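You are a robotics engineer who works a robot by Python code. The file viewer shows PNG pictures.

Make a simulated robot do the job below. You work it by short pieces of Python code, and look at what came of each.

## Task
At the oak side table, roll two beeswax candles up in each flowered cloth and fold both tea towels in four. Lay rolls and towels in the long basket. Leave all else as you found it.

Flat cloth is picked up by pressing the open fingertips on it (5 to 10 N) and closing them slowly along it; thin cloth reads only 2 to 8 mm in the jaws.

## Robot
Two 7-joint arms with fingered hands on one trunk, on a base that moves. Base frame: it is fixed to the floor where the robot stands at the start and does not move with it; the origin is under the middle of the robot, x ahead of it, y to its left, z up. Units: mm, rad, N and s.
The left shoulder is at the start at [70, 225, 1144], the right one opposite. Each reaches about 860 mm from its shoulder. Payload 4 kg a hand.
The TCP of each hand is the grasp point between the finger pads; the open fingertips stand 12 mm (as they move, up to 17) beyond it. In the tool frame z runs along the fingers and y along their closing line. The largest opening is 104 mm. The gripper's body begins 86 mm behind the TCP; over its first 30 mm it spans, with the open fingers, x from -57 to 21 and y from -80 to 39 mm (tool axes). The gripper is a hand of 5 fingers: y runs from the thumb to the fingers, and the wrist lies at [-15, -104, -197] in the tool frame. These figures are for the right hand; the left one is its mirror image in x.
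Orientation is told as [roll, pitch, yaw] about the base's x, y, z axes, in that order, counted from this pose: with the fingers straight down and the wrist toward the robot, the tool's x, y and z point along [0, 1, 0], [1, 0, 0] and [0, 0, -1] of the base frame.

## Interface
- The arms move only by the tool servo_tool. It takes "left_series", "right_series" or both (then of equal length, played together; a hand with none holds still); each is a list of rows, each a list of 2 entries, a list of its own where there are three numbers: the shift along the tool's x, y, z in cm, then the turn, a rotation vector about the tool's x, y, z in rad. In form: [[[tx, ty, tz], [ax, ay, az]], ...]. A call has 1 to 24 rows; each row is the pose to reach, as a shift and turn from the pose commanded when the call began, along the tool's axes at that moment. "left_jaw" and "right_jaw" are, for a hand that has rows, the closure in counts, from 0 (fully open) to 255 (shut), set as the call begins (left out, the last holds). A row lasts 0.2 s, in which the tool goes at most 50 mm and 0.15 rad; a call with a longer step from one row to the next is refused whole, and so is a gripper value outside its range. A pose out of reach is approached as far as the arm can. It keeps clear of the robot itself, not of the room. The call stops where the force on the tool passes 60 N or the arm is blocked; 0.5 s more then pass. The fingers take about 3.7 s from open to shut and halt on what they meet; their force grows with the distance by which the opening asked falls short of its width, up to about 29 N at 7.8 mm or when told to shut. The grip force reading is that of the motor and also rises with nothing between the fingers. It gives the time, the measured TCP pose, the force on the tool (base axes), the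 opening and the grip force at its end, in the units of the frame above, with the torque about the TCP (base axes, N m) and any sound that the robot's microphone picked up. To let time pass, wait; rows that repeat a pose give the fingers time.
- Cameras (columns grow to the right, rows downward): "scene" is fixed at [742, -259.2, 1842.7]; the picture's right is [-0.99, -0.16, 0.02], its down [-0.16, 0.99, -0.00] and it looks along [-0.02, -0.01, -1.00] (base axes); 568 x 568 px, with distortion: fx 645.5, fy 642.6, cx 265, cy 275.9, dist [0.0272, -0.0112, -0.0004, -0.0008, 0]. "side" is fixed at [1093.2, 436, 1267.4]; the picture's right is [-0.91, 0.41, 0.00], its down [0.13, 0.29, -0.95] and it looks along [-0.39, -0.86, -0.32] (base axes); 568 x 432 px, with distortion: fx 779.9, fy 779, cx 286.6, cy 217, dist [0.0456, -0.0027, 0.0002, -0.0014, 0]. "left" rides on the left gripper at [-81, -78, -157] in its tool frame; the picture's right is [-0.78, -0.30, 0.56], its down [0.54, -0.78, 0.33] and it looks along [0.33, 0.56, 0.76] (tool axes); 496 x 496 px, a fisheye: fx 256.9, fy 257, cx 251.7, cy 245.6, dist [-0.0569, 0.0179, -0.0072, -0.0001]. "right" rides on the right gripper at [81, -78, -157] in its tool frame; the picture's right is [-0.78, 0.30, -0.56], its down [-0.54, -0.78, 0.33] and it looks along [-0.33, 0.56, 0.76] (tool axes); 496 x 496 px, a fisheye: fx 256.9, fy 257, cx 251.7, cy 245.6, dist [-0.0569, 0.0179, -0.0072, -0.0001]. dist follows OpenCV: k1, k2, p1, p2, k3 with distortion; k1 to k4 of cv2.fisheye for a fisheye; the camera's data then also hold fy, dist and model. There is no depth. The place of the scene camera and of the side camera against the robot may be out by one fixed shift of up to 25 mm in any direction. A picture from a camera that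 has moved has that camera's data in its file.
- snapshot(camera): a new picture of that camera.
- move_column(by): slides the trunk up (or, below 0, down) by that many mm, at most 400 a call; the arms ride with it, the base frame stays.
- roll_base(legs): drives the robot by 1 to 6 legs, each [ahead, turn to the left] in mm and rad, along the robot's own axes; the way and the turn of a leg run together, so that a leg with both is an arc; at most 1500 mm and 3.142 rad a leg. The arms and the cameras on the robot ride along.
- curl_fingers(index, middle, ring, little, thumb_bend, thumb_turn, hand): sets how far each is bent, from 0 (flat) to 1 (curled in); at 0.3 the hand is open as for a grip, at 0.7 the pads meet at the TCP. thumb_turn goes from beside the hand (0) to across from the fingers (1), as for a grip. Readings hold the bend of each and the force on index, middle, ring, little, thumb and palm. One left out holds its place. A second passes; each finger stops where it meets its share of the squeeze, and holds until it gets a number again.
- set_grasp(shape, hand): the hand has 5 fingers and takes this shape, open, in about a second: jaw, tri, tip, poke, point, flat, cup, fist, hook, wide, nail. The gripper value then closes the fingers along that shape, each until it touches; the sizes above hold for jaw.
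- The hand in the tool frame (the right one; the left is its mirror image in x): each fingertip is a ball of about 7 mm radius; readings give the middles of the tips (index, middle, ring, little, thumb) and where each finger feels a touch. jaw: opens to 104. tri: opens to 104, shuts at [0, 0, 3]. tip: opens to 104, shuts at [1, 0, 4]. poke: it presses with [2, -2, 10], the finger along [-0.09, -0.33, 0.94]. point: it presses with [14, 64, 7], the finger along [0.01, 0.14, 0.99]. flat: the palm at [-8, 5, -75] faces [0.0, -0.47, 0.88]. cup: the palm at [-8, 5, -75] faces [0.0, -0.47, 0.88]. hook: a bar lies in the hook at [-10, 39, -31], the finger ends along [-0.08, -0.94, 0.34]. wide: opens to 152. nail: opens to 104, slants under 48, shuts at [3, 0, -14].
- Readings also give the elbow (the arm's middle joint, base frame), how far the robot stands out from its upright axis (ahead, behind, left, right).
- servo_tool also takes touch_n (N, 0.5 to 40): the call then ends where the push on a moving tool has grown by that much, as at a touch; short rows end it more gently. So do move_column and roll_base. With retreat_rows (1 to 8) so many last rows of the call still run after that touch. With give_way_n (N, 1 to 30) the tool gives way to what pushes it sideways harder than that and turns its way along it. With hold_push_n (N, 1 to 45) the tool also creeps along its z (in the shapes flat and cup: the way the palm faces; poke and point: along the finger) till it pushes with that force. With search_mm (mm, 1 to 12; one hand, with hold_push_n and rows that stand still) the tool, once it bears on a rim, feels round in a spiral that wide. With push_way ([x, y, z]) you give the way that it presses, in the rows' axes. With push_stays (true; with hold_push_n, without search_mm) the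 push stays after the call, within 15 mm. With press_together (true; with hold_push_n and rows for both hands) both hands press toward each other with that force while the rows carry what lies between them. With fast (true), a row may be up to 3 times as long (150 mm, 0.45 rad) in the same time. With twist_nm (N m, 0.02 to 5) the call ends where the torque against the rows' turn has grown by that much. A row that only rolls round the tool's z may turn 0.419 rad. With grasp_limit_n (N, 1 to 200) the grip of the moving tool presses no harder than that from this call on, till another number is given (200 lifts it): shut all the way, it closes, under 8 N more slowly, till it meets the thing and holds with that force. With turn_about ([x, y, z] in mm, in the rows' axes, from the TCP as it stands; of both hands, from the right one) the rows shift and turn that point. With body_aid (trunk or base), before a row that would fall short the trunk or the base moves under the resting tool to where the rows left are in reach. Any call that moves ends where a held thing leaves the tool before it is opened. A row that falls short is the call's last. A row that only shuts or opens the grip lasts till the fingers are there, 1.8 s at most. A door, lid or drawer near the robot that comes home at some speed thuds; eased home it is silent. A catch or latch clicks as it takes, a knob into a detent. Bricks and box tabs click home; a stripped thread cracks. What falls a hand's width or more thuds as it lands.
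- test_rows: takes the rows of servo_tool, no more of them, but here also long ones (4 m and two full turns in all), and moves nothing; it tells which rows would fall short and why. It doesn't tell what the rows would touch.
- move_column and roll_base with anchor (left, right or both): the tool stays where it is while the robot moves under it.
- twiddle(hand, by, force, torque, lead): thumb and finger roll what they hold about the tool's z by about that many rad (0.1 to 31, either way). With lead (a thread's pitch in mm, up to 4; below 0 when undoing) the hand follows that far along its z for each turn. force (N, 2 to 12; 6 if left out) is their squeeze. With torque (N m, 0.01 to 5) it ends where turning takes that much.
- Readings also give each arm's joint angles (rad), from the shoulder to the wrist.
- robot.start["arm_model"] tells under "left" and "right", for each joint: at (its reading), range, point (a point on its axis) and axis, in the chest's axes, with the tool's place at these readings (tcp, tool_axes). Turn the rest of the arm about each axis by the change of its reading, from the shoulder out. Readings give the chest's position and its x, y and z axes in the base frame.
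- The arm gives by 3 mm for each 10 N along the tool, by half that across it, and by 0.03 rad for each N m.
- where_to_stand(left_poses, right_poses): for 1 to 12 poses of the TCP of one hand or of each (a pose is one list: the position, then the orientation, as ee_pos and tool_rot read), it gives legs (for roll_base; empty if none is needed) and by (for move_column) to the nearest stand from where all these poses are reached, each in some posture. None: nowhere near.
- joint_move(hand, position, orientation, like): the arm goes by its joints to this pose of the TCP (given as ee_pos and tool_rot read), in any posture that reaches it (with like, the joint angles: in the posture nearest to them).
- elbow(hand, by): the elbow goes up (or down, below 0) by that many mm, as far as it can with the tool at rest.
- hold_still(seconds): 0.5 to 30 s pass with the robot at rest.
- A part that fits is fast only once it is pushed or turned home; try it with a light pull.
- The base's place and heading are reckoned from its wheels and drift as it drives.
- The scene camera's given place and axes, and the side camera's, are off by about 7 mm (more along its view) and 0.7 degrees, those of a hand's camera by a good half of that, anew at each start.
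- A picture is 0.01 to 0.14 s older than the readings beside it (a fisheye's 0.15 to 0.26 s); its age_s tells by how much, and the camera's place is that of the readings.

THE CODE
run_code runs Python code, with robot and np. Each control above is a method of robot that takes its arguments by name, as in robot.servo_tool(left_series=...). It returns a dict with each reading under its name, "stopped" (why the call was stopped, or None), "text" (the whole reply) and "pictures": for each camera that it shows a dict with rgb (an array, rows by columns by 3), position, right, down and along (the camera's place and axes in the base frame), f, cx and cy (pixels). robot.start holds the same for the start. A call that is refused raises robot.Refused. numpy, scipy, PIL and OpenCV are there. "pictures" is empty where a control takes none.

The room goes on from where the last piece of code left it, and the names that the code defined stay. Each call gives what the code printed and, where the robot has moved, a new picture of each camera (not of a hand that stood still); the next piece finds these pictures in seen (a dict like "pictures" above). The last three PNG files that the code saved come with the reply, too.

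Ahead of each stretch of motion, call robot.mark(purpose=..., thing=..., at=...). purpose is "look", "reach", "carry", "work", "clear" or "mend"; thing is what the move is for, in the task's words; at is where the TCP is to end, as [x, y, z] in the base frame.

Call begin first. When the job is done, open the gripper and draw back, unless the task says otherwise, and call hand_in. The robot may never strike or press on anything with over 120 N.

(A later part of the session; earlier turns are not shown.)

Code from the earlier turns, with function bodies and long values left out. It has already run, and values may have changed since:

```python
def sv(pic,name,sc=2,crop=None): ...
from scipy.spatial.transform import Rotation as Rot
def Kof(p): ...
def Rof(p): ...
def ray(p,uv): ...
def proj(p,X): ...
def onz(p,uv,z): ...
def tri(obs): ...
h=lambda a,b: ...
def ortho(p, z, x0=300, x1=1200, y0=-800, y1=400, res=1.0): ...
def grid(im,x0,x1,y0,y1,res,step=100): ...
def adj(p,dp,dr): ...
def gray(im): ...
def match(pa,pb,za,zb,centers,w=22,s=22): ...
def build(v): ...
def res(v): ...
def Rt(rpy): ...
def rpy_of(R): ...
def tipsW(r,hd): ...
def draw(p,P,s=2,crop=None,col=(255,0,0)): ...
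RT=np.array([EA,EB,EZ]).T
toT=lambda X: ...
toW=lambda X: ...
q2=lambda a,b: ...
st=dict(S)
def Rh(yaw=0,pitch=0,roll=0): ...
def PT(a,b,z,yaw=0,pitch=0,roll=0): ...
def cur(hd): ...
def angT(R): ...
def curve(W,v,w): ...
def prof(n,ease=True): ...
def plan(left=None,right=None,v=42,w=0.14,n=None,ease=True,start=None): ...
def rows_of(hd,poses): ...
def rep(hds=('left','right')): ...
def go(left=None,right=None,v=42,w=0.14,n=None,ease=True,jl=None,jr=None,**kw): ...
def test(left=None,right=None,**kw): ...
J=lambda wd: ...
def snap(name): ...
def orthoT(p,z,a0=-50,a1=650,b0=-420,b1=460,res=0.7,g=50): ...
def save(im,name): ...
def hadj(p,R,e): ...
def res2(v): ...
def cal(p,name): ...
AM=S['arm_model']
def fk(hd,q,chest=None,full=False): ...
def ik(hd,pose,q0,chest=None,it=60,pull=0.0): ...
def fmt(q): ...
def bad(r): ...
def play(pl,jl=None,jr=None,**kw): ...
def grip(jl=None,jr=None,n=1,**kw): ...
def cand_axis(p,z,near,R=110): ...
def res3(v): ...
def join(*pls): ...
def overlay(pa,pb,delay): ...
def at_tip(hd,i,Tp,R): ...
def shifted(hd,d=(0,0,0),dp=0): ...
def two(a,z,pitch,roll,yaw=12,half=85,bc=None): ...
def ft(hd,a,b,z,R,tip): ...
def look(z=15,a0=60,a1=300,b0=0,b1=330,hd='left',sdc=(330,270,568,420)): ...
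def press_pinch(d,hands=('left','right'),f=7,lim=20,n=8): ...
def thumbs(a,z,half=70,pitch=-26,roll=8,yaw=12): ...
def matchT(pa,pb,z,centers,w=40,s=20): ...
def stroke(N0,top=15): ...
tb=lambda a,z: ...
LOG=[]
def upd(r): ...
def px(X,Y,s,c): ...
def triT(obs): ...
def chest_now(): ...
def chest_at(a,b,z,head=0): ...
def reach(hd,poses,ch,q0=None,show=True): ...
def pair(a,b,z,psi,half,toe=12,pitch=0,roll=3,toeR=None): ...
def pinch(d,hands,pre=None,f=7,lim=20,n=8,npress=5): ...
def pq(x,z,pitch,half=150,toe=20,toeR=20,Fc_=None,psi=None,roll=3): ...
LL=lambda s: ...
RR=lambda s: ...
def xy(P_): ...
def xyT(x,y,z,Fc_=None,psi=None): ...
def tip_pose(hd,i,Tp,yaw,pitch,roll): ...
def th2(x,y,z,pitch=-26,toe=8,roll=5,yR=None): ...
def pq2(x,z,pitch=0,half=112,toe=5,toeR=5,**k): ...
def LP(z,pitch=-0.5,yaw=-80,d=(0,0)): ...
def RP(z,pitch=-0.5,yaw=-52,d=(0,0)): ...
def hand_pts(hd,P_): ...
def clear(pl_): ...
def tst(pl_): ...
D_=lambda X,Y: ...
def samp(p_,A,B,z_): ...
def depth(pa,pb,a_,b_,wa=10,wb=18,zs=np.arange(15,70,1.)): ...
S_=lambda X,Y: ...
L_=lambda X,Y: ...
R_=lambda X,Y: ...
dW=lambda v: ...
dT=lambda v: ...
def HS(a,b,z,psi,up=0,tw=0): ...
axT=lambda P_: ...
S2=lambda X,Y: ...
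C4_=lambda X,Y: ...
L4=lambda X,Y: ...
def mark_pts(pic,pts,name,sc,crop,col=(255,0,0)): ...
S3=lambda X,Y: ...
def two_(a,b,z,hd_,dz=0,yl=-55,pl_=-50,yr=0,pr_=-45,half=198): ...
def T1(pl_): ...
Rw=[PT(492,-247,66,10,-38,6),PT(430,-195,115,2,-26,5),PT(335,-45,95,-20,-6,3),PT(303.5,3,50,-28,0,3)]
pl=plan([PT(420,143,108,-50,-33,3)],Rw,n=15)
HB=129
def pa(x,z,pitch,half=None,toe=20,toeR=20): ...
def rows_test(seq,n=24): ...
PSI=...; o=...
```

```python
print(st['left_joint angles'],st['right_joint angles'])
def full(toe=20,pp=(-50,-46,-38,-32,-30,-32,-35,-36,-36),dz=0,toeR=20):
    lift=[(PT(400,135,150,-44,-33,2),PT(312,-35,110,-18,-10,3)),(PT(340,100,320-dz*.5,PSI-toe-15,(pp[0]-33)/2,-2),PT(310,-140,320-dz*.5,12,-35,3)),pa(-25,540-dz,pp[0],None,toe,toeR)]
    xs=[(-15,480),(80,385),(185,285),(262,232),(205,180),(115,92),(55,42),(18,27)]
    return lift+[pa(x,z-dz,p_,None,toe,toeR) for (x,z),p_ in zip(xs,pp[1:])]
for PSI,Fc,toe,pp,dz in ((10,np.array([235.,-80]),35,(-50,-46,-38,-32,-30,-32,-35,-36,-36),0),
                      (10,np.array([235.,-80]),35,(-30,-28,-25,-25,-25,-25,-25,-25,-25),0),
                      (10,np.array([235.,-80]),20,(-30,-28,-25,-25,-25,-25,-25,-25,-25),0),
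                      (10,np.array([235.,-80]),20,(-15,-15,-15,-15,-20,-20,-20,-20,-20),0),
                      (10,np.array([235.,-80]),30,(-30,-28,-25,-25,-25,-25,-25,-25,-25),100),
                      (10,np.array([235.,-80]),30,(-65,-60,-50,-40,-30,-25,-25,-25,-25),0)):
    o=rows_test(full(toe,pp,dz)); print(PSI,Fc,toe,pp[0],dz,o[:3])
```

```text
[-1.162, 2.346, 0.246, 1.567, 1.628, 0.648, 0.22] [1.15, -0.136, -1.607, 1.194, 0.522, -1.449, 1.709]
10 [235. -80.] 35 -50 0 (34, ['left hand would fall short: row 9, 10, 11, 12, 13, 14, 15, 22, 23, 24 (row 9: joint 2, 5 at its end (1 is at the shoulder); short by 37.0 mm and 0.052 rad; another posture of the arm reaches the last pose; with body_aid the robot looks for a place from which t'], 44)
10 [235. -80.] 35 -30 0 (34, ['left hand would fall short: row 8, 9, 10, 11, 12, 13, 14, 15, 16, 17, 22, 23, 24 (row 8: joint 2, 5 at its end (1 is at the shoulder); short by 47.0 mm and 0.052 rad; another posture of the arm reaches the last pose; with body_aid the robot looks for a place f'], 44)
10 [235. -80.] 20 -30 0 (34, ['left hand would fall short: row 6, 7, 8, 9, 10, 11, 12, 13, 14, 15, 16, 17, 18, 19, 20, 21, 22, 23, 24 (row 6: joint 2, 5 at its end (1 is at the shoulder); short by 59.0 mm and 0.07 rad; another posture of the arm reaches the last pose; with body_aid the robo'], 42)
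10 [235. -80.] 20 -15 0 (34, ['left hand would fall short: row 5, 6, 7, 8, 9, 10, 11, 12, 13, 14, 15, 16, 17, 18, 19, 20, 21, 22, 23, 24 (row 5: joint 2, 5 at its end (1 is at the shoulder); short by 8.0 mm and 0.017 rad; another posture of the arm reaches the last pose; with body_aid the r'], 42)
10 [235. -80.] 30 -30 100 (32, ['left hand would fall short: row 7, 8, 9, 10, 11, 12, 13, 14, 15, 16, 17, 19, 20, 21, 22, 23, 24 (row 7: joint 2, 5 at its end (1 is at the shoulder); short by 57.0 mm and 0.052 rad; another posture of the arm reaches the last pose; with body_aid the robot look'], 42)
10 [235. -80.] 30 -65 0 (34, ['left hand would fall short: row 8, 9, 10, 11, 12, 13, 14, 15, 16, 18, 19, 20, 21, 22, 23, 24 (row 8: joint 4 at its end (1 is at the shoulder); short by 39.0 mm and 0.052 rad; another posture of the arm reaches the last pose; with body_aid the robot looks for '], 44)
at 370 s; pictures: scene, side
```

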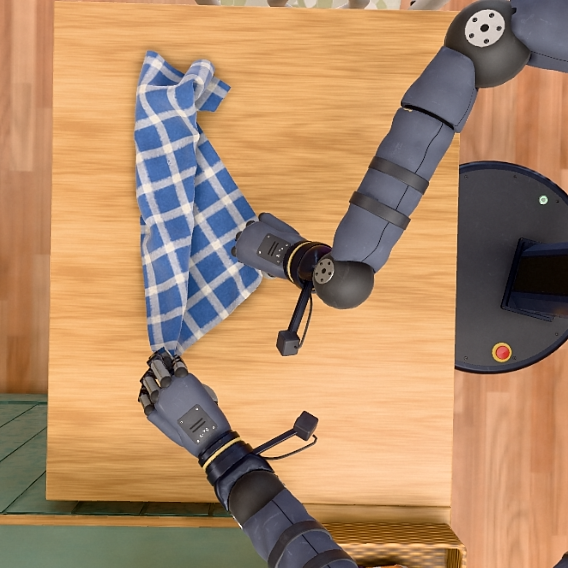

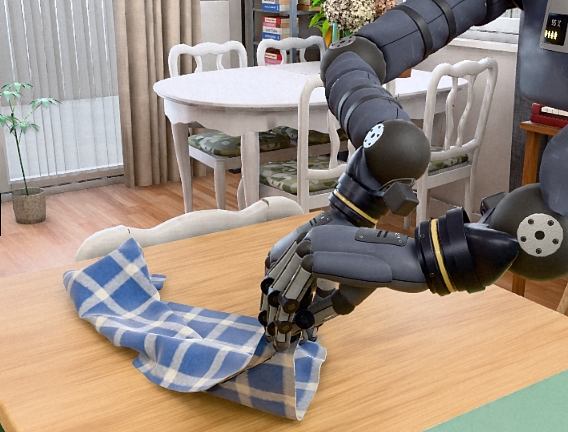

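```python
import re,ast
for t in LOG[-75:]:
    try:
        g=lambda k: ast.literal_eval(re.search(k+r': (\[.*\])',t).group(1))
        tm=re.search(r'time: ([\d.]+)',t)
        print(tm.group(1) if tm else '',np.round(toT(g('left_ee_pos'))).astype(int),np.round(g('left_joint angles'),2),np.round(g('right_joint angles'),2))
    except Exception as e: pass
```

```text
190.1 [ 198 -181   45] [ 1.13 -0.22 -1.57  1.34  0.48 -1.56  1.57] [ 0.9   1.15 -0.96  1.56  1.13 -0.76  0.26]
191.1 [ 196 -183   15] [ 1.09 -0.23 -1.62  1.28  0.46 -1.5   1.59] [ 0.9   1.14 -0.96  1.56  1.13 -0.76  0.26]
192.5 [ 196 -183   15] [ 1.09 -0.23 -1.62  1.28  0.46 -1.5   1.59] [ 0.9   1.14 -0.96  1.56  1.13 -0.76  0.26]
194.9 [ 185 -150  100] [ 1.23 -0.12 -1.53  1.56  0.59 -1.69  1.6 ] [ 0.9   1.15 -0.96  1.56  1.13 -0.76  0.26]
200.6 [105 607 137] [ 1.25  1.75 -1.43  1.62  1.7  -0.92 -0.18] [ 0.9   1.14 -0.96  1.56  1.13 -0.75  0.26]
202.9 [150 606  34] [ 1.12  1.56 -1.6   1.43  1.88 -0.54 -0.39] [ 0.9   1.14 -0.96  1.56  1.13 -0.75  0.26]
204.3 [154 607  23] [ 1.09  1.55 -1.61  1.4   1.93 -0.48 -0.44] [ 0.9   1.14 -0.96  1.56  1.13 -0.75  0.26]
205.3 [154 607  23] [ 1.09  1.54 -1.61  1.4   1.93 -0.48 -0.44] [ 0.9   1.14 -0.96  1.56  1.13 -0.75  0.26]
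207.3 [124 560 150] [ 1.16  1.81 -1.39  1.8   1.69 -0.69 -0.12] [ 0.9   1.14 -0.96  1.56  1.13 -0.75  0.26]
210.7 [281  30  95] [ 1.2   0.36 -1.42  1.71  0.6  -1.5   1.43] [ 0.9   1.14 -0.96  1.56  1.13 -0.75  0.26]
212.1 [ 293 -120   95] [ 1.2   0.36 -1.42  1.71  0.59 -1.5   1.43] [ 0.9   1.15 -0.96  1.56  1.13 -0.75  0.26]
214.2 [ 353 -204   16] [ 1.18 -0.06 -1.51  0.98  0.52 -1.35  1.61] [ 0.9   1.15 -0.96  1.56  1.13 -0.75  0.26]
215.7 [ 355 -204   13] [ 1.17 -0.06 -1.51  0.96  0.52 -1.34  1.61] [ 0.9   1.15 -0.96  1.56  1.13 -0.75  0.26]
217.8 [ 364 -201   14] [ 1.17 -0.06 -1.5   0.93  0.52 -1.32  1.58] [ 0.9   1.15 -0.96  1.56  1.13 -0.75  0.26]
219.5 [ 320 -160   45] [ 1.18  0.17 -1.55  1.44  0.44 -1.47  1.68] [ 0.9   1.14 -0.96  1.56  1.13 -0.75  0.26]
221.7 [215 -30  40] [ 1.11  0.6  -1.72  2.14  0.18 -1.6   1.83] [ 0.9   1.15 -0.96  1.57  1.13 -0.76  0.26]
224.0 [215 -30  40] [ 1.11  0.6  -1.72  2.14  0.18 -1.6   1.83] [ 1.07  0.38 -1.06  0.87  1.56 -1.06 -0.88]
225.4 [214 -30  41] [ 1.1   0.6  -1.72  2.14  0.18 -1.6   1.83] [ 1.06  0.38 -1.06  0.86  1.56 -1.05 -0.89]
227.3 [214 -30  41] [ 1.11  0.6  -1.72  2.14  0.18 -1.6   1.83] [ 1.07  0.35 -1.06  0.83  1.55 -1.05 -0.89]
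229.4 [269   1 189] [ 1.33  0.78 -1.57  2.33  0.24 -1.61  1.65] [ 1.    0.69 -0.88  1.49  1.53 -0.8  -0.43]
232.7 [430  40 560] [ 1.84  0.9  -1.26  1.78  0.7  -0.94  1.  ] [ 1.53  0.44 -0.74  1.25  1.19 -0.76  0.04]
233.6 [430  41 560] [ 1.84  0.9  -1.26  1.78  0.7  -0.94  1.  ] [ 1.53  0.44 -0.74  1.25  1.19 -0.76  0.04]
240.1 [166 -21 280] [ 1.84  0.58 -1.6   2.5   0.92 -1.81  1.95] [ 1.1   1.04 -0.83  1.98  1.36 -1.02  0.19]
244.5 [336  11  71] [ 1.52  0.71 -1.96  1.92  0.48 -1.14  1.78] [ 1.07  0.42 -1.03  1.06  1.18 -0.79 -0.14]
247.4 [154 -35 230] [ 1.83  0.46 -1.78  2.49  0.85 -1.81  2.15] [ 0.98  1.06 -0.83  1.96  1.32 -0.94  0.14]
250.3 [315   6  58] [ 1.57  0.67 -2.06  1.94  0.49 -1.14  1.88] [ 1.03  0.47 -1.05  1.14  1.15 -0.81 -0.09]
252.3 [371  20  22] [ 1.53  0.62 -2.07  1.64  0.68 -0.91  1.69] [ 1.15  0.14 -1.03  0.54  1.24 -0.8  -0.35]
253.6 [371  20  22] [ 1.53  0.62 -2.07  1.64  0.68 -0.91  1.69] [ 1.15  0.14 -1.03  0.54  1.24 -0.8  -0.35]
257.8 [465 -21  47] [ 1.42  0.38 -2.1   1.38  0.14 -1.18  2.17] [ 1.09 -0.06 -0.62  0.26  1.8  -0.48 -1.34]
260.5 [206 -53  15] [ 1.38  0.39 -1.97  1.97  0.62 -1.55  2.22] [ 0.84  0.72 -1.08  1.61  0.95 -0.9   0.24]
262.6 [207 -53  14] [ 1.38  0.39 -1.97  1.96  0.62 -1.54  2.22] [ 0.85  0.71 -1.09  1.6   0.96 -0.9   0.22]
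264.5 [229 -47  75] [ 1.49  0.42 -1.93  2.04  0.66 -1.63  2.19] [ 0.92  0.73 -1.05  1.66  0.98 -0.92  0.25]
268.9 [ 420 -123   16] [ 1.29  0.15 -1.61  0.55  2.06 -0.86 -0.93] [ 0.74  0.19 -1.11  1.65  0.08 -1.83  1.62]
270.4 [ 420 -123   14] [ 1.28  0.14 -1.6   0.52  2.06 -0.86 -0.95] [ 0.74  0.19 -1.11  1.63  0.07 -1.82  1.62]
274.3 [ 420 -124   13] [ 1.28  0.13 -1.59  0.52  2.05 -0.86 -0.95] [ 0.74  0.19 -1.11  1.63  0.07 -1.82  1.62]
276.0 [ 421 -115   81] [ 1.36  0.34 -1.58  0.88  1.99 -0.78 -0.73] [ 0.83  0.2  -1.11  1.77  0.07 -1.95  1.55]
278.4 [430 -90 225] [ 1.54  0.61 -1.57  1.27  1.94 -0.6  -0.4 ] [ 1.22  0.27 -1.26  1.93  0.25 -2.    1.53]
282.7 [465  88 392] [ 1.5   1.01 -1.21  1.33  2.31 -0.69 -0.79] [ 1.83 -0.18 -1.57  1.55  0.48 -1.94  1.73]
285.9 [ 36 671 391] [ 1.5   1.01 -1.21  1.33  2.31 -0.69 -0.79] [ 1.83 -0.18 -1.57  1.55  0.47 -1.94  1.73]
291.4 [ 22 684 205] [ 1.31  0.96 -1.31  1.22  2.27 -0.72 -0.95] [ 1.48 -0.24 -1.66  1.41  0.41 -1.84  1.85]
295.4 [160 684  78] [ 1.17  0.45 -1.25  0.67  2.22 -0.54 -1.09] [ 1.18 -0.02 -1.62  1.23  0.12 -1.5   1.77]
296.2 [176 683  61] [ 1.14  0.34 -1.14  0.48  2.27 -0.59 -1.27] [ 1.16 -0.04 -1.64  1.16  0.07 -1.48  1.8 ]
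297.4 [176 684  61] [ 1.14  0.34 -1.14  0.48  2.27 -0.59 -1.27] [ 1.16 -0.04 -1.64  1.15  0.07 -1.48  1.8 ]
299.5 [139 679 159] [ 1.49  0.46 -1.59  0.7   2.04 -0.81 -0.63] [ 1.3  -0.02 -1.36  1.29  0.45 -1.68  1.57]
301.1 [ 84 669  80] [ 1.51  0.59 -1.86  1.    1.83 -0.62 -0.09] [ 1.34  0.08 -1.32  1.51  0.52 -1.79  1.58]
302.2 [ 88 670  46] [ 1.43  0.55 -1.84  0.93  1.82 -0.58 -0.14] [ 1.34  0.08 -1.32  1.51  0.52 -1.79  1.58]
303.6 [ 63 658  45] [ 1.52  0.64 -2.01  1.14  1.67 -0.47  0.18] [ 1.34  0.08 -1.32  1.51  0.52 -1.79  1.58]
305.6 [136 699 139] [ 1.46  0.35 -1.56  0.46  2.06 -0.89 -0.73] [ 1.34  0.08 -1.32  1.51  0.52 -1.79  1.58]
307.5 [ 40 590 255] [ 2.    0.87 -2.02  1.71  1.44 -0.7   0.62] [ 1.47  0.26 -1.34  1.81  0.76 -1.78  1.54]
309.6 [321 315 255] [ 1.99  0.87 -2.02  1.7   1.44 -0.7   0.62] [ 1.47  0.26 -1.34  1.81  0.76 -1.78  1.54]
311.4 [398  49 255] [ 1.99  0.88 -2.02  1.7   1.44 -0.7   0.62] [ 1.47  0.26 -1.34  1.81  0.76 -1.78  1.54]
314.4 [419  97  15] [ 1.52  0.48 -2.09  1.33  1.   -1.28  2.16] [ 1.33  0.96 -1.27  2.16  0.83 -1.11  0.97]
315.3 [420  97  13] [ 1.52  0.48 -2.09  1.32  0.99 -1.27  2.16] [ 1.33  0.96 -1.27  2.16  0.83 -1.11  0.97]
317.4 [428 105  14] [ 1.52  0.49 -2.09  1.3   0.99 -1.25  2.13] [ 1.33  0.96 -1.27  2.16  0.83 -1.11  0.97]
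319.5 [400  60 116] [ 1.73  0.55 -2.12  1.69  0.8  -1.37  2.08] [ 1.33  0.96 -1.27  2.16  0.83 -1.11  0.97]
323.0 [378  -9 580] [ 2.44  0.78 -1.93  1.87  0.75 -0.87  1.46] [ 1.45  1.16 -1.69  2.02  1.08  0.05  0.39]
328.5 [379  -9 580] [ 2.44  0.78 -1.93  1.87  0.74 -0.87  1.46] [ 1.45  1.16 -1.69  2.02  1.08  0.05  0.39]
332.4 [443   9 607] [ 2.07  0.3  -1.42  0.16  2.44 -1.45 -0.28] [ 0.65  0.14 -0.55  1.77 -0.   -1.41  2.1 ]
339.0 [380 -70 600] [ 2.05  0.77 -1.5   1.47  2.02 -0.44 -0.2 ] [ 0.42  0.93 -0.56  2.06  0.61 -0.16  2.03]
345.9 [380 -70 600] [ 2.05  0.77 -1.5   1.47  2.02 -0.44 -0.19] [ 0.78 -0.04 -1.17  1.61 -0.51 -1.58  2.55]
350.9 [380 -70 600] [ 2.05  0.77 -1.5   1.47  2.02 -0.44 -0.2 ] [ 0.94 -0.25 -1.31  1.2  -0.54 -1.8   2.91]
355.7 [235 168 389] [ 1.86  1.84 -1.67  2.26  2.66 -0.35 -1.09] [ 1.51  0.86 -1.34  2.2   0.26 -1.08  1.44]
361.1 [420 142 105] [-1.16  2.33  0.32  1.76  2.38  0.67 -0.44] [ 0.99  0.2  -1.07  0.66 -0.54  0.11  1.54]
362.1 [420 142 105] [-1.16  2.33  0.32  1.76  2.38  0.67 -0.45] [ 0.99  0.2  -1.07  0.66 -0.54  0.1   1.54]
365.7 [420 143 108] [-1.16  2.35  0.25  1.57  1.63  0.65  0.22] [ 1.29 -0.13 -1.69  1.26  0.67 -1.47  1.78]
366.9 [420 143 107] [-1.16  2.35  0.25  1.57  1.63  0.65  0.22] [ 1.15 -0.13 -1.62  1.23  0.52 -1.48  1.74]
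368.1 [419 143 108] [-1.16  2.35  0.25  1.57  1.63  0.65  0.22] [ 1.15 -0.14 -1.62  1.22  0.52 -1.47  1.73]
370.2 [419 143 108] [-1.16  2.35  0.25  1.57  1.63  0.65  0.22] [ 1.15 -0.14 -1.61  1.19  0.52 -1.45  1.71]
at 370 s; pictures: none, as the robot has not moved
```

```python
PSI,Fc=10,np.array([235.,-80])
def ltest(W):
    rows=rows_of('left',W)
    t=robot.test_rows(left_series=rows)['text']
    return [l[:200] for l in t.split('\n') if 'reach' in l or 'short' in l][:1]
tail=[pa(-25,540,-45,None,28),pa(-15,480,-42,None,28),pa(80,385,-35,None,28),pa(185,285,-32,None,28),pa(262,232,-30,None,28),pa(115,92,-30,None,28),pa(18,27,-30,None,28)]
cands={'a':[PT(330,200,230,-35,-35,0),PT(250,180,320,-25,-42,0),PT(215,130,430,-20,-45,0)],
'b':[PT(330,190,200,-50,-35,0),PT(235,170,300,-55,-50,0),PT(215,130,430,-30,-50,0)],
'c':[PT(330,230,200,-25,-35,0),PT(250,240,300,-10,-45,0),PT(230,150,450,-10,-50,0)],
'd':[PT(330,190,200,-50,-40,5),PT(235,170,390,-62,-52,8),PT(300,80,540,-55,-52,8)],
'e':[PT(330,230,150,-35,-45,-10),PT(220,240,200,-30,-55,-20),PT(230,150,400,-20,-55,-15)],
'f':[PT(330,230,200,-35,-55,-15),PT(250,220,330,-30,-70,-25),PT(280,120,480,-20,-65,-15)]}
for k,v in cands.items(): print(k,ltest(v+LL(tail)))
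```

```text
a ['left hand would fall short: row 2, 3, 4, 5, 6, 7, 8, 9, 10 (row 2: joint 4 at its end (1 is at the shoulder); short by 12.0 mm and 0.017 rad; another posture of the arm reaches the last pose; with bod']
b ['left hand would fall short: row 3, 4, 5, 6, 7, 8, 9, 10 (row 3: joint 4 at its end (1 is at the shoulder); short by 58.0 mm and 0.175 rad; another posture of the arm reaches the last pose; with body_a']
c ['left hand would fall short: row 2, 3, 4, 5, 6, 7, 8, 9, 10 (row 2: joint 4 at its end (1 is at the shoulder); short by 30.0 mm and 0.07 rad; another posture of the arm reaches the last pose; with body']
d ['left hand would fall short: row 4, 5, 6, 7, 8, 9, 10 (row 4: joint 2, 5 at its end (1 is at the shoulder); short by 65.0 mm and 0.297 rad; another posture of the arm reaches the last pose; with body_a']
e ['left hand would fall short: row 3, 4, 5, 6, 7, 8, 9, 10 (row 3: joint 4 at its end (1 is at the shoulder); short by 55.0 mm and 0.07 rad; another posture of the arm reaches the last pose; with body_ai']
f ['left hand would fall short: row 4, 5, 6, 7, 8, 9, 10 (row 4: joint 2, 4, 5 at its end (1 is at the shoulder); short by 85.0 mm and 0.262 rad; another posture of the arm reaches the last pose; with bod']
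at 370 s; pictures: scene, side
```

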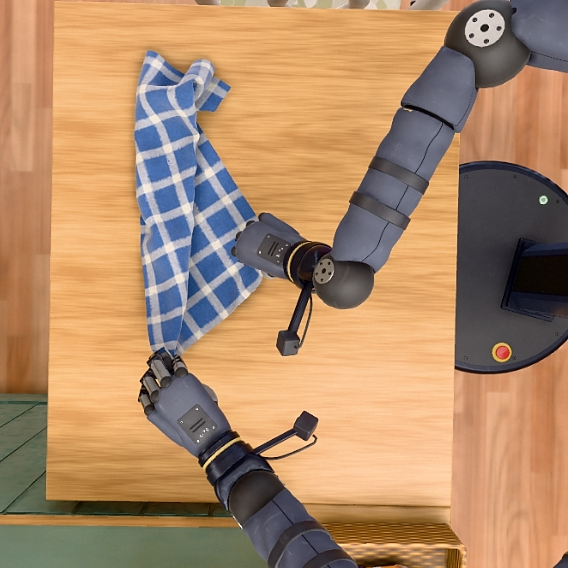

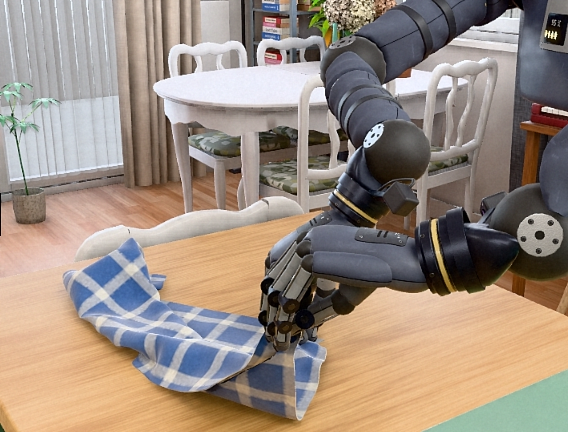

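```python
from scipy.optimize import least_squares
lo_,hi_=np.array(AM['left']['range']).T
def ikfix(hd,P_,q0,fix={}):
    q0=np.array(q0,float); free=[i for i in range(7) if i not in fix]
    def mk(x):
        q=q0.copy(); q[free]=x
        for i,v in fix.items(): q[i]=v
        return q
    def f(x):
        p,Rm=fk(hd,mk(x)); return np.r_[(p-P_[0])/300,Rot.from_matrix(Rm@P_[1].T).as_rotvec()]
    s=least_squares(f,np.clip(q0[free],lo_[free]+.01,hi_[free]-.01),bounds=(lo_[free],hi_[free]))
    return mk(s.x),float(np.linalg.norm(s.fun))
qn=np.array(st['left_joint angles'])
print('model err',np.round(fk('left',qn)[0]-cur('left')[0],1))
for V in [(330,170,220,-40,-35),(320,200,220,-40,-35),(300,200,220,-40,-35),(300,170,220,-50,-35),(290,150,220,-50,-35),(290,150,280,-50,-35),(290,180,280,-40,-35),(280,150,170,-50,-35),(300,190,170,-50,-35)]:
    q=qn.copy()
    for P_ in plan(left=[PT(*V,0)],n=8)['left']: q,e=ikfix('left',P_,q,{0:-1.15})
    print(V,np.round(q,2),round(e,4),np.round(toT(fk('left',q,None,True)[2][3])))
```

```text
model err [-0.4  0.3  0.3]
(330, 170, 220, -40, -35) [-1.15  1.63  0.84  2.07  2.86  0.1  -1.39] 0.0584 [-30. 513. 392.]
(320, 200, 220, -40, -35) [-1.15  1.5   0.94  2.09  1.33 -0.14  0.12] 0.0 [-66. 524. 377.]
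(300, 200, 220, -40, -35) [-1.15  1.44  0.95  2.16  1.26 -0.17  0.16] 0.0 [-85. 528. 369.]
(300, 170, 220, -50, -35) [-1.15  1.54  0.93  2.08 -0.9   0.18  2.32] 0.0 [-55. 521. 382.]
(290, 150, 220, -50, -35) [-1.15  1.56  0.91  2.14 -1.28  0.13  2.71] 0.0 [-48. 520. 385.]
(290, 150, 280, -50, -35) [-1.15  1.54  1.13  2.17 -1.39  0.31  2.92] 0.0 [-55. 522. 386.]
(290, 180, 280, -40, -35) [-1.15  1.47  0.92  2.19  2.86  0.05 -1.44] 0.1961 [-77. 526. 372.]
(280, 150, 170, -50, -35) [-1.15  1.6   0.73  2.12  1.05  0.05  0.29] 0.0 [-40. 517. 386.]
(300, 190, 170, -50, -35) [-1.15  1.55  0.76  2.   -0.03  0.18  1.36] 0.0 [-53. 521. 380.]
at 370 s; pictures: none, as the robot has not moved
```

```python
for V,RV in (((335,178,220,-42,-35,0),(300,-35,215,8,-32,3)),((335,178,220,-42,-28,0),(300,-35,215,8,-32,3))):
    seq=[(PT(395,152,140,-48,-33,2),PT(306,-8,80,-18,-8,3)),(PT(*V),PT(*RV))]
    pl=plan(LL(seq),RR(seq),n=9); print(len(pl['left']),T1(pl)[:200],clear(pl),[int(np.linalg.norm(a_[0]-b_[0])) for a_,b_ in zip(pl['left'],pl['right'])])
    q=qn.copy()
    for P_ in pl['left']: q,e=ikfix('left',P_,q,{0:-1.15})
    print(np.round(q,2),e)
```

```text
9 every row is in reach [51, 56, 66, 79, 94, 111, 130, 146, 155] [201, 194, 191, 191, 194, 199, 205, 212, 215]
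[-1.15  1.61  0.91  2.05  1.22 -0.1   0.26] 2.589353778603706e-15
9 every row is in reach [51, 56, 66, 78, 92, 108, 126, 141, 149] [201, 194, 191, 191, 194, 199, 205, 212, 215]
[-1.15  1.64  0.98  2.03  1.39 -0.27  0.14] 2.492309176349772e-10
at 370 s; pictures: scene, side
```

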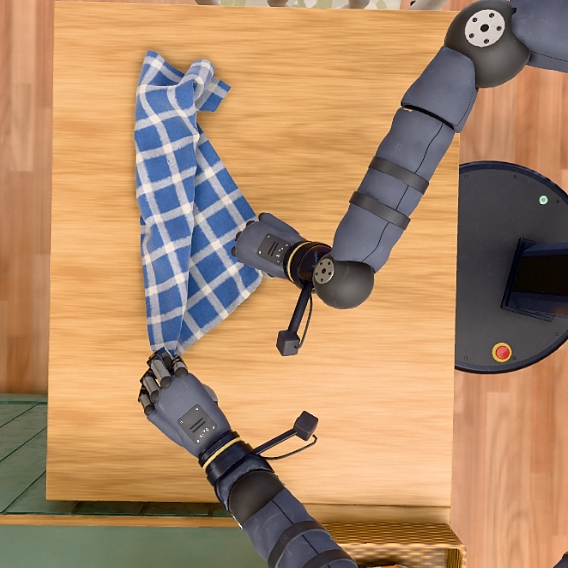

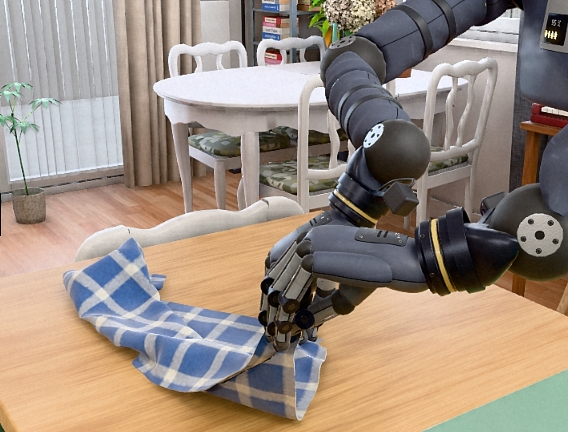

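```python
seq=[(PT(395,152,140,-48,-31,2),PT(307,-2,80,-18,-8,3)),(PT(332,180,222,-42,-28,0),PT(305,-5,215,10,-32,3))]
pl=plan(LL(seq),RR(seq),n=9); print(clear(pl))
robot.mark(purpose='work',thing='lift the blue tea towel by two corners',at=seq[-1][1][0].tolist())
r=play(pl); rep(); print(st['left_joint angles'])
sv(snap('right'),'a.png',2)
```

```text
[49, 50, 56, 65, 76, 90, 105, 119, 126]
t 372.6 stopped: None
  left T [332.28 180.37 221.6 ] ypr [-42.1  -28.19  -0.4 ] F [-0.79 -1.8  -0.8 ] w 0.0 g 19.9 ff [0.1, 0.1, 0.0, 0.0, 0.0, 0.1] elbow [ 15.37 436.92 560.4 ]
  right T [305.14  -6.19 212.1 ] ypr [ 10.09 -31.91   2.81] F [-0.92 -0.06 -0.9 ] w 0.0 g 19.8 ff [0.0, 0.0, 0.0, 0.2, 0.1, 0.0] elbow [  50.86 -365.8   346.4 ]
[-0.422, 2.218, -0.154, 2.04, 1.698, 0.363, 0.197]
at 373 s; pictures: scene, right, left, side, a.png
```

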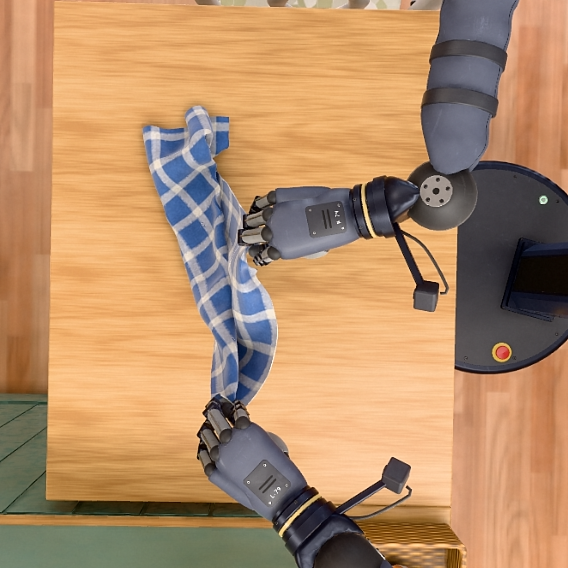

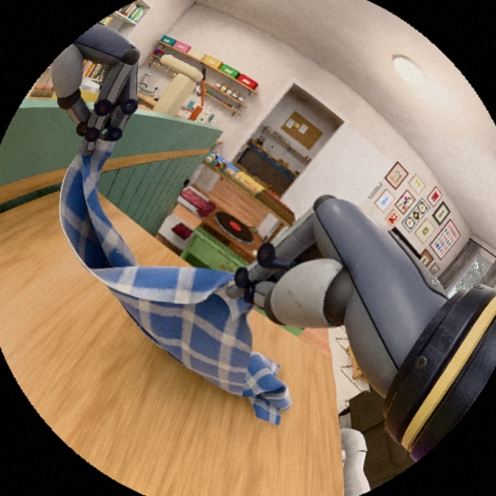

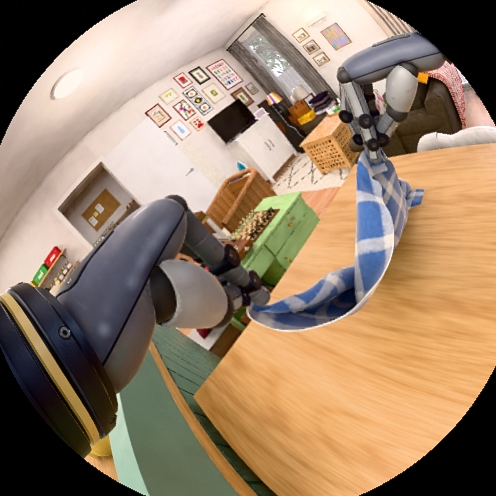

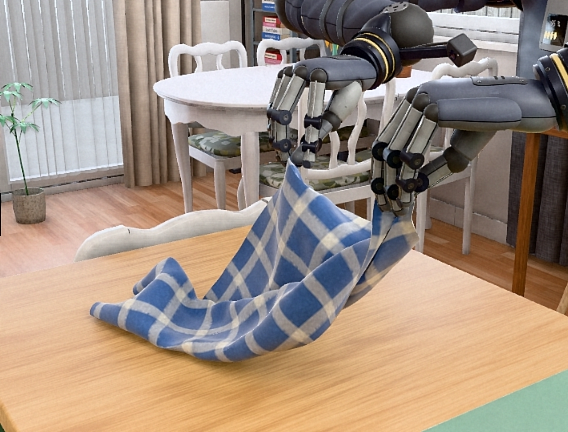

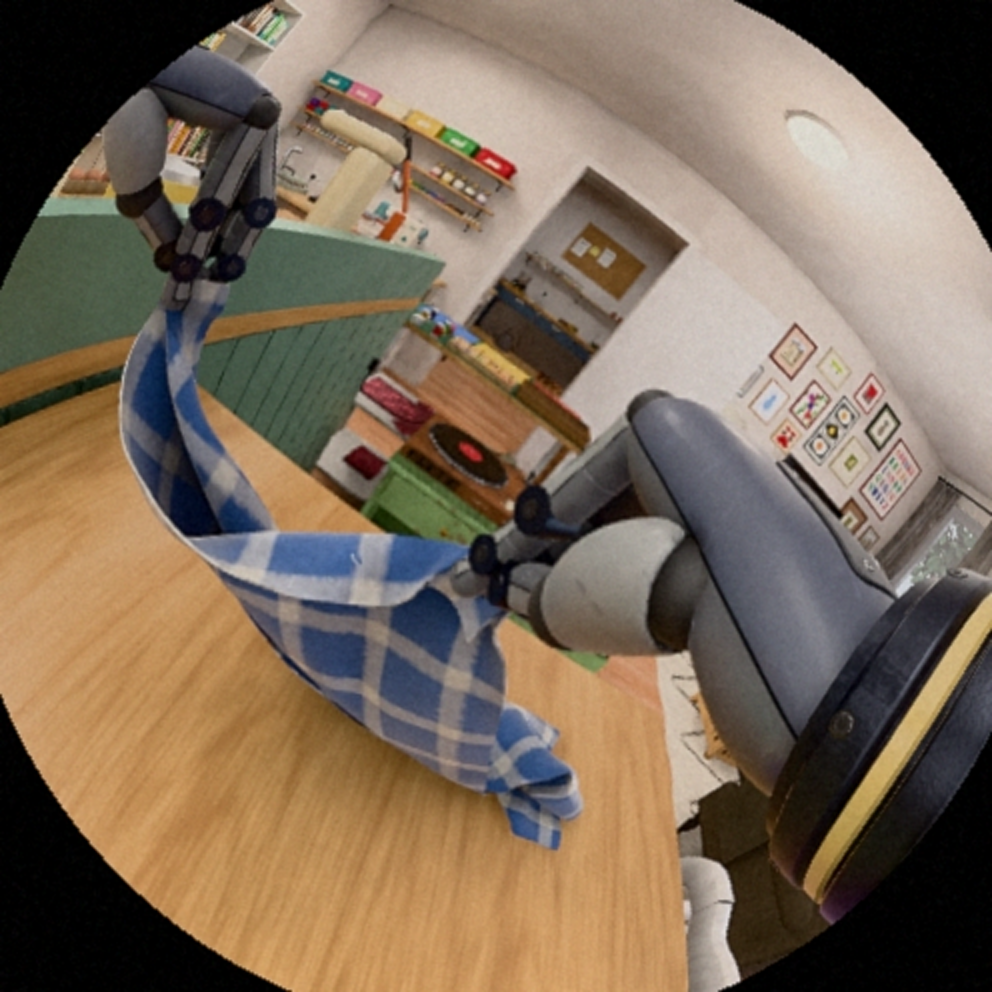

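```python
qn=np.array(st['left_joint angles']); pRt=cur('right')[0]; P0_=cur('left')
def evalq(qe,n=21):
    out=[]
    for s in np.linspace(0,1,n):
        P_=fk('left',qn+(qe-qn)*s); out.append(P_)
    d=[np.linalg.norm(P_[0]-pRt) for P_ in out]
    dev=[np.linalg.norm(P_[0]-(out[0][0]+(out[-1][0]-out[0][0])*s)) for P_,s in zip(out,np.linspace(0,1,n))]
    ang=[np.degrees(Rot.from_matrix(P_[1]@P0_[1].T).magnitude()) for P_ in out]
    return max(d),min(clear({'left':out})),max(dev),max(ang),out
for E in [(332,180,222,-42,-28,0),(335,160,240,-35,-32,0),(350,160,250,-35,-32,0)]:
    for q1 in (0.3,0.6,0.9,1.2,1.5):
        qe,e=ikfix('left',PT(*E),[q1,1.3,-0.3-q1,2.05,1.4,-0.5,0.3],{0:q1})
        o=evalq(qe); print(E[:3],np.round(qe,2),round(e,4),'elbow',np.round(toT(fk('left',qe,None,True)[2][3])),np.round(o[:4]))
```

```text
(332, 180, 222) [ 0.3   1.45 -0.36  2.05  1.39 -0.43  0.05] 0.0 elbow [-35. 513. 351.] [230. 127.  41.   4.]
(332, 180, 222) [ 0.6   1.5  -0.7   2.05  1.4  -0.38  0.08] 0.0 elbow [-33. 514. 368.] [252. 127.  64.   7.]
(332, 180, 222) [ 0.9   1.52 -1.02  2.05  1.4  -0.35  0.09] 0.0 elbow [-32. 514. 376.] [273. 127.  85.  10.]
(332, 180, 222) [ 1.2   1.52 -1.33  2.05  1.4  -0.33  0.1 ] 0.0 elbow [-31. 514. 381.] [292. 127. 105.  13.]
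(332, 180, 222) [ 1.5   1.52 -1.64  2.05  1.41 -0.32  0.11] 0.0 elbow [-31. 514. 386.] [308. 127. 121.  15.]
(335, 160, 240) [ 0.3   1.38 -0.32  2.15  0.9  -0.52  0.54] 0.0 elbow [-29. 507. 328.] [208.  92.  37.   8.]
(335, 160, 240) [ 0.6   1.46 -0.68  2.15  0.82 -0.45  0.68] 0.0 elbow [-26. 511. 358.] [230.  92.  56.   8.]
(335, 160, 240) [ 0.9   1.49 -1.    2.15  0.78 -0.42  0.75] 0.0 elbow [-25. 511. 370.] [249.  92.  74.   9.]
(335, 160, 240) [ 1.2   1.5  -1.31  2.15  0.75 -0.4   0.8 ] 0.0 elbow [-24. 511. 378.] [268.  92.  92.  11.]
(335, 160, 240) [ 1.5   1.5  -1.63  2.15  0.72 -0.38  0.85] 0.0 elbow [-23. 511. 385.] [284.  92. 108.  14.]
(350, 160, 250) [ 0.3   1.22 -0.19  2.1   1.01 -0.67  0.33] 0.0 elbow [-18. 490. 283.] [210.  97.  35.   8.]
(350, 160, 250) [ 0.6   1.4  -0.61  2.1   0.94 -0.5   0.54] 0.0 elbow [-16. 505. 344.] [233.  97.  57.   8.]
(350, 160, 250) [ 0.9   1.45 -0.95  2.1   0.9  -0.45  0.63] 0.0 elbow [-15. 507. 363.] [253.  97.  76.  10.]
(350, 160, 250) [ 1.2   1.46 -1.27  2.1   0.86 -0.41  0.69] 0.0 elbow [-14. 507. 375.] [272.  97.  95.  12.]
(350, 160, 250) [ 1.5   1.47 -1.59  2.1   0.83 -0.39  0.75] 0.0 elbow [-13. 507. 385.] [288.  97. 110.  15.]
at 373 s; pictures: none, as the robot has not moved
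```

```python
E=PT(358,148,262,-34,-32,0)
qe,e=ikfix('left',E,[0.45,1.25,-0.5,2.1,1.0,-0.6,0.4],{0:0.45}); o=evalq(qe)
print(np.round(qe,2),e,np.round(o[:4]),np.round(toT(fk('left',qe,None,True)[2][3])))
assert o[0]<235 and o[1]>50 and np.allclose(Rt(rpy_of(E[1])),E[1],atol=1e-6)
robot.mark(purpose='mend',thing='left elbow back down while holding the blue tea towel',at=E[0].tolist())
r=upd(robot.joint_move(hand='left',position=E[0].tolist(),orientation=list(map(float,rpy_of(E[1]))),like=qe.tolist())); rep(); print(st['left_joint angles'])
```

```text
[ 0.45  1.2  -0.31  2.09  0.96 -0.73  0.4 ] 4.466163918875483e-11 [218.  89.  48.   9.] [ -1. 482. 284.]
t 375.5 stopped: None
  left T [357.75 148.44 262.7 ] ypr [-34.08 -31.8    0.11] F [-1.46 -0.27 -1.6 ] w 0.0 g 19.5 ff [0.0, 0.0, 0.1, 0.0, 0.0, 0.1] elbow [ -0.22 484.99 293.4 ]
  right T [304.59  -5.8  211.9 ] ypr [  9.98 -31.8    2.92] F [-0.79 -1.8  -1.3 ] w 0.0 g 20.2 ff [0.1, 0.1, 0.1, 0.0, 0.1, 0.0] elbow [  50.86 -365.8   346.4 ]
[0.482, 1.227, -0.351, 2.093, 0.967, -0.707, 0.422]
at 376 s; pictures: scene, left, side
```

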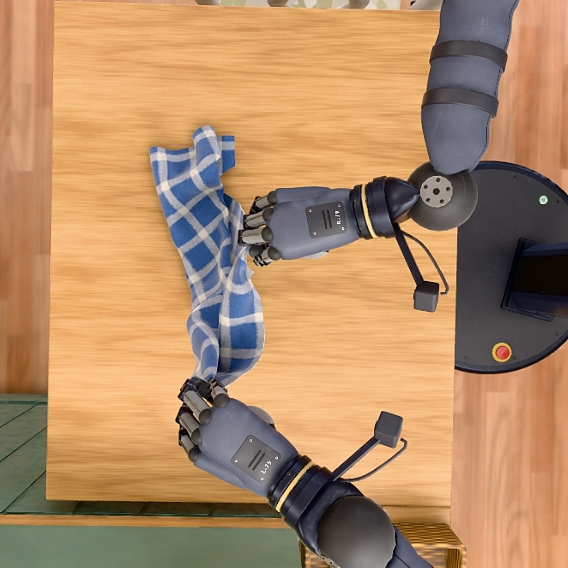

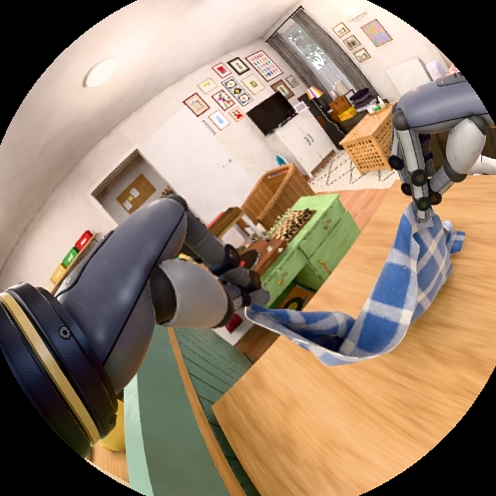

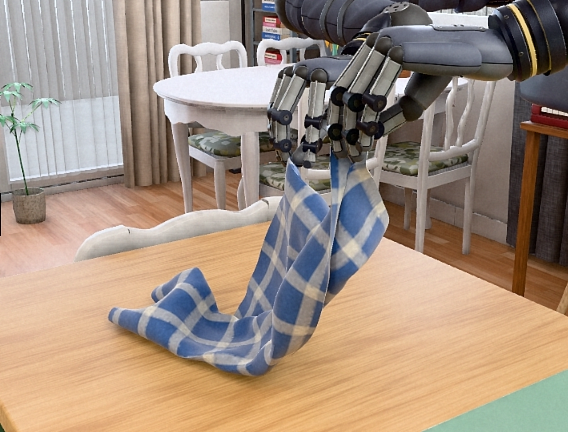

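```python
def full(toe=20,pp=(-45,-43,-38,-32,-30,-32,-35,-36,-36),toeR=20):
    m_=xy if False else None
    lift=[pa(85,400,-38,112,toe+8,toeR-5),pa(-22,545,pp[0],None,toe,toeR)]
    L_,R_m=lift[0]; sh=RT@np.array([0,70,0]); lift[0]=((L_[0]+sh,L_[1]),(R_m[0]+sh,R_m[1]))
    xs=[(-15,480),(80,385),(185,285),(262,232),(205,180),(115,92),(55,42),(18,27)]
    return lift+[pa(x,z,p_,None,toe,toeR) for (x,z),p_ in zip(xs,pp[1:])]
for PSI,Fc,toe in ((10,np.array([235.,-145]),20),(10,np.array([235.,-125]),28),(12,np.array([220.,-150]),25),(10,np.array([205.,-150]),25)):
    o=rows_test(full(toe)); print(PSI,Fc,toe,o[:3])
```

```text
10 [ 235. -145.] 20 (31, ['every row is in reach'], 87)
10 [ 235. -125.] 28 (31, ['every row is in reach'], 91)
12 [ 220. -150.] 25 (31, ['every row is in reach'], 90)
10 [ 205. -150.] 25 (31, ['every row is in reach'], 91)
at 376 s; pictures: scene, side
```

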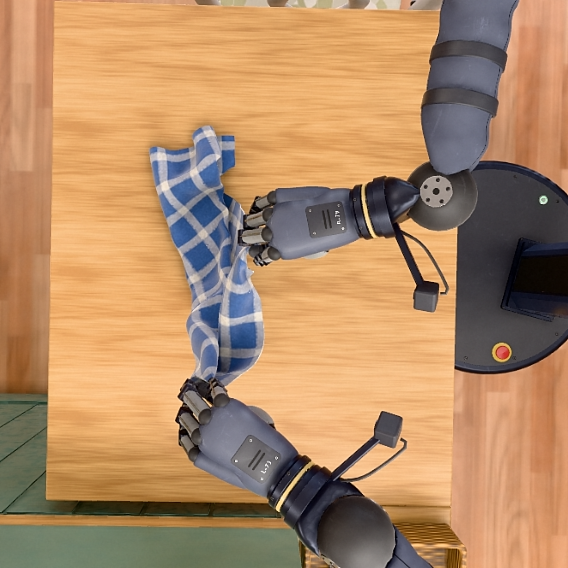

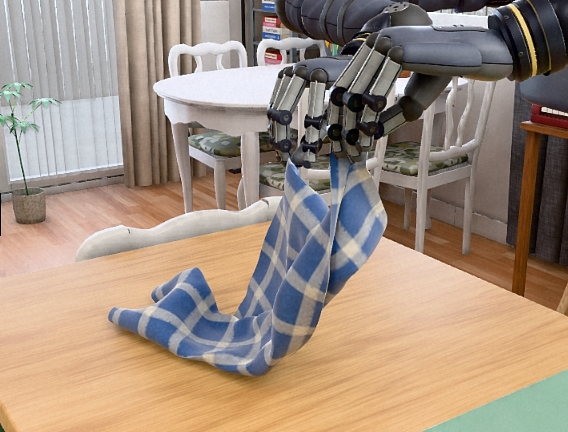

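```python
PSI,Fc=12,np.array([202.,-142])
seq=full(25); seq[1]=pa(-15,560,-45,None,25,20)
o=rows_test(seq); print(o[:3])
assert o[1]==['every row is in reach']
pl=plan(LL(seq[:2]),RR(seq[:2]),n=15)
print([int(np.linalg.norm(a_[0]-b_[0])) for a_,b_ in zip(pl['left'],pl['right'])])
robot.mark(purpose='work',thing='hang the blue tea towel open',at=seq[1][1][0].tolist())
r=play(pl); rep(); print(st['left_joint angles'],st['right_joint angles'])
sv(snap('right'),'a.png',2); sv(snap('left'),'b.png',2); sv(snap('side'),'c.png',2)
```

```text
(31, ['left hand would fall short: row 11 (row 11: joint 4 at its end (1 is at the shoulder); short by 11.0 mm and 0.0 rad; another posture of the arm reaches the last pose; with body_aid the robot looks for a place from which the rows are in reach)'], 91)
Traceback (most recent call last):
  File "code162", line 4, in <module>
    assert o[1]==['every row is in reach']
           ^^^^^^^^^^^^^^^^^^^^^^^^^^^^^^^
AssertionError
at 376 s; pictures: scene, side
```

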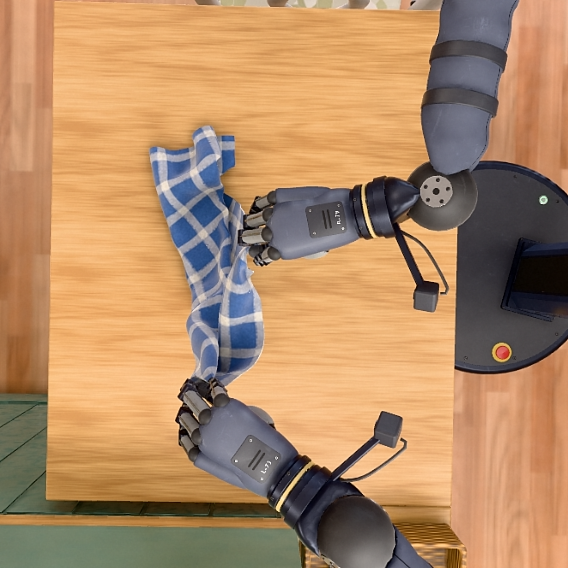

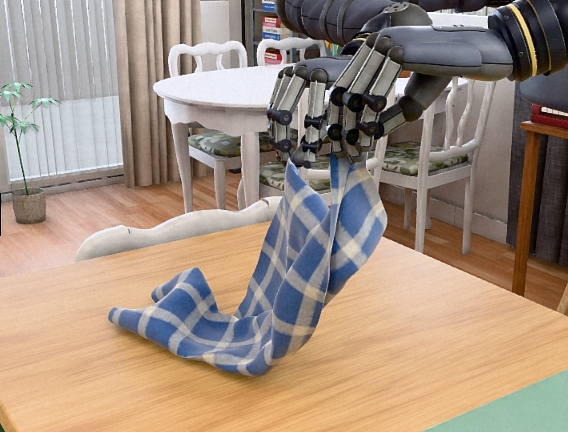

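```python
PSI,Fc=12,np.array([216.,-150])
seq=full(25,pp=(-42,-38,-35,-32,-30,-32,-35,-36,-36)); seq[1]=pa(-15,560,-42,None,25,20)
o=rows_test(seq); print(o[:3])
if o[1]==['every row is in reach']:
    pl=plan(LL(seq[:2]),RR(seq[:2]),n=15)
    print([int(np.linalg.norm(a_[0]-b_[0])) for a_,b_ in zip(pl['left'],pl['right'])])
    robot.mark(purpose='work',thing='hang the blue tea towel open',at=seq[1][1][0].tolist())
    r=play(pl); rep(); print(st['left_joint angles'],st['right_joint angles'])
    sv(snap('right'),'a.png',2); sv(snap('left'),'b.png',2); sv(snap('side'),'c.png',2)
```

```text
(32, ['every row is in reach'], 90)
[170, 172, 176, 182, 189, 198, 208, 219, 229, 237, 244, 248, 253, 256, 258]
t 379.1 stopped: None
  left T [173.89 -26.99 559.9 ] ypr [-13.   -41.77  -3.09] F [ 0.85  0.88 -0.9 ] w 0.0 g 20.0 ff [0.1, 0.0, 0.0, 0.0, 0.0, 0.0] elbow [147.38 281.08 527.4 ]
  right T [ 225.52 -280.65  559.1 ] ypr [ 31.47 -42.28   3.32] F [-0.59 -0.51 -0.7 ] w 0.0 g 20.4 ff [0.0, 0.0, 0.1, 0.0, 0.0, 0.0] elbow [-181.97 -542.19  490.4 ]
[2.016, 0.506, -0.967, 2.238, 0.93, -2.007, 1.358] [2.199, 1.086, -1.585, 1.784, 2.065, -0.641, -0.014]
at 381 s; pictures: scene, right, left, side, a.png, b.png, c.png
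```

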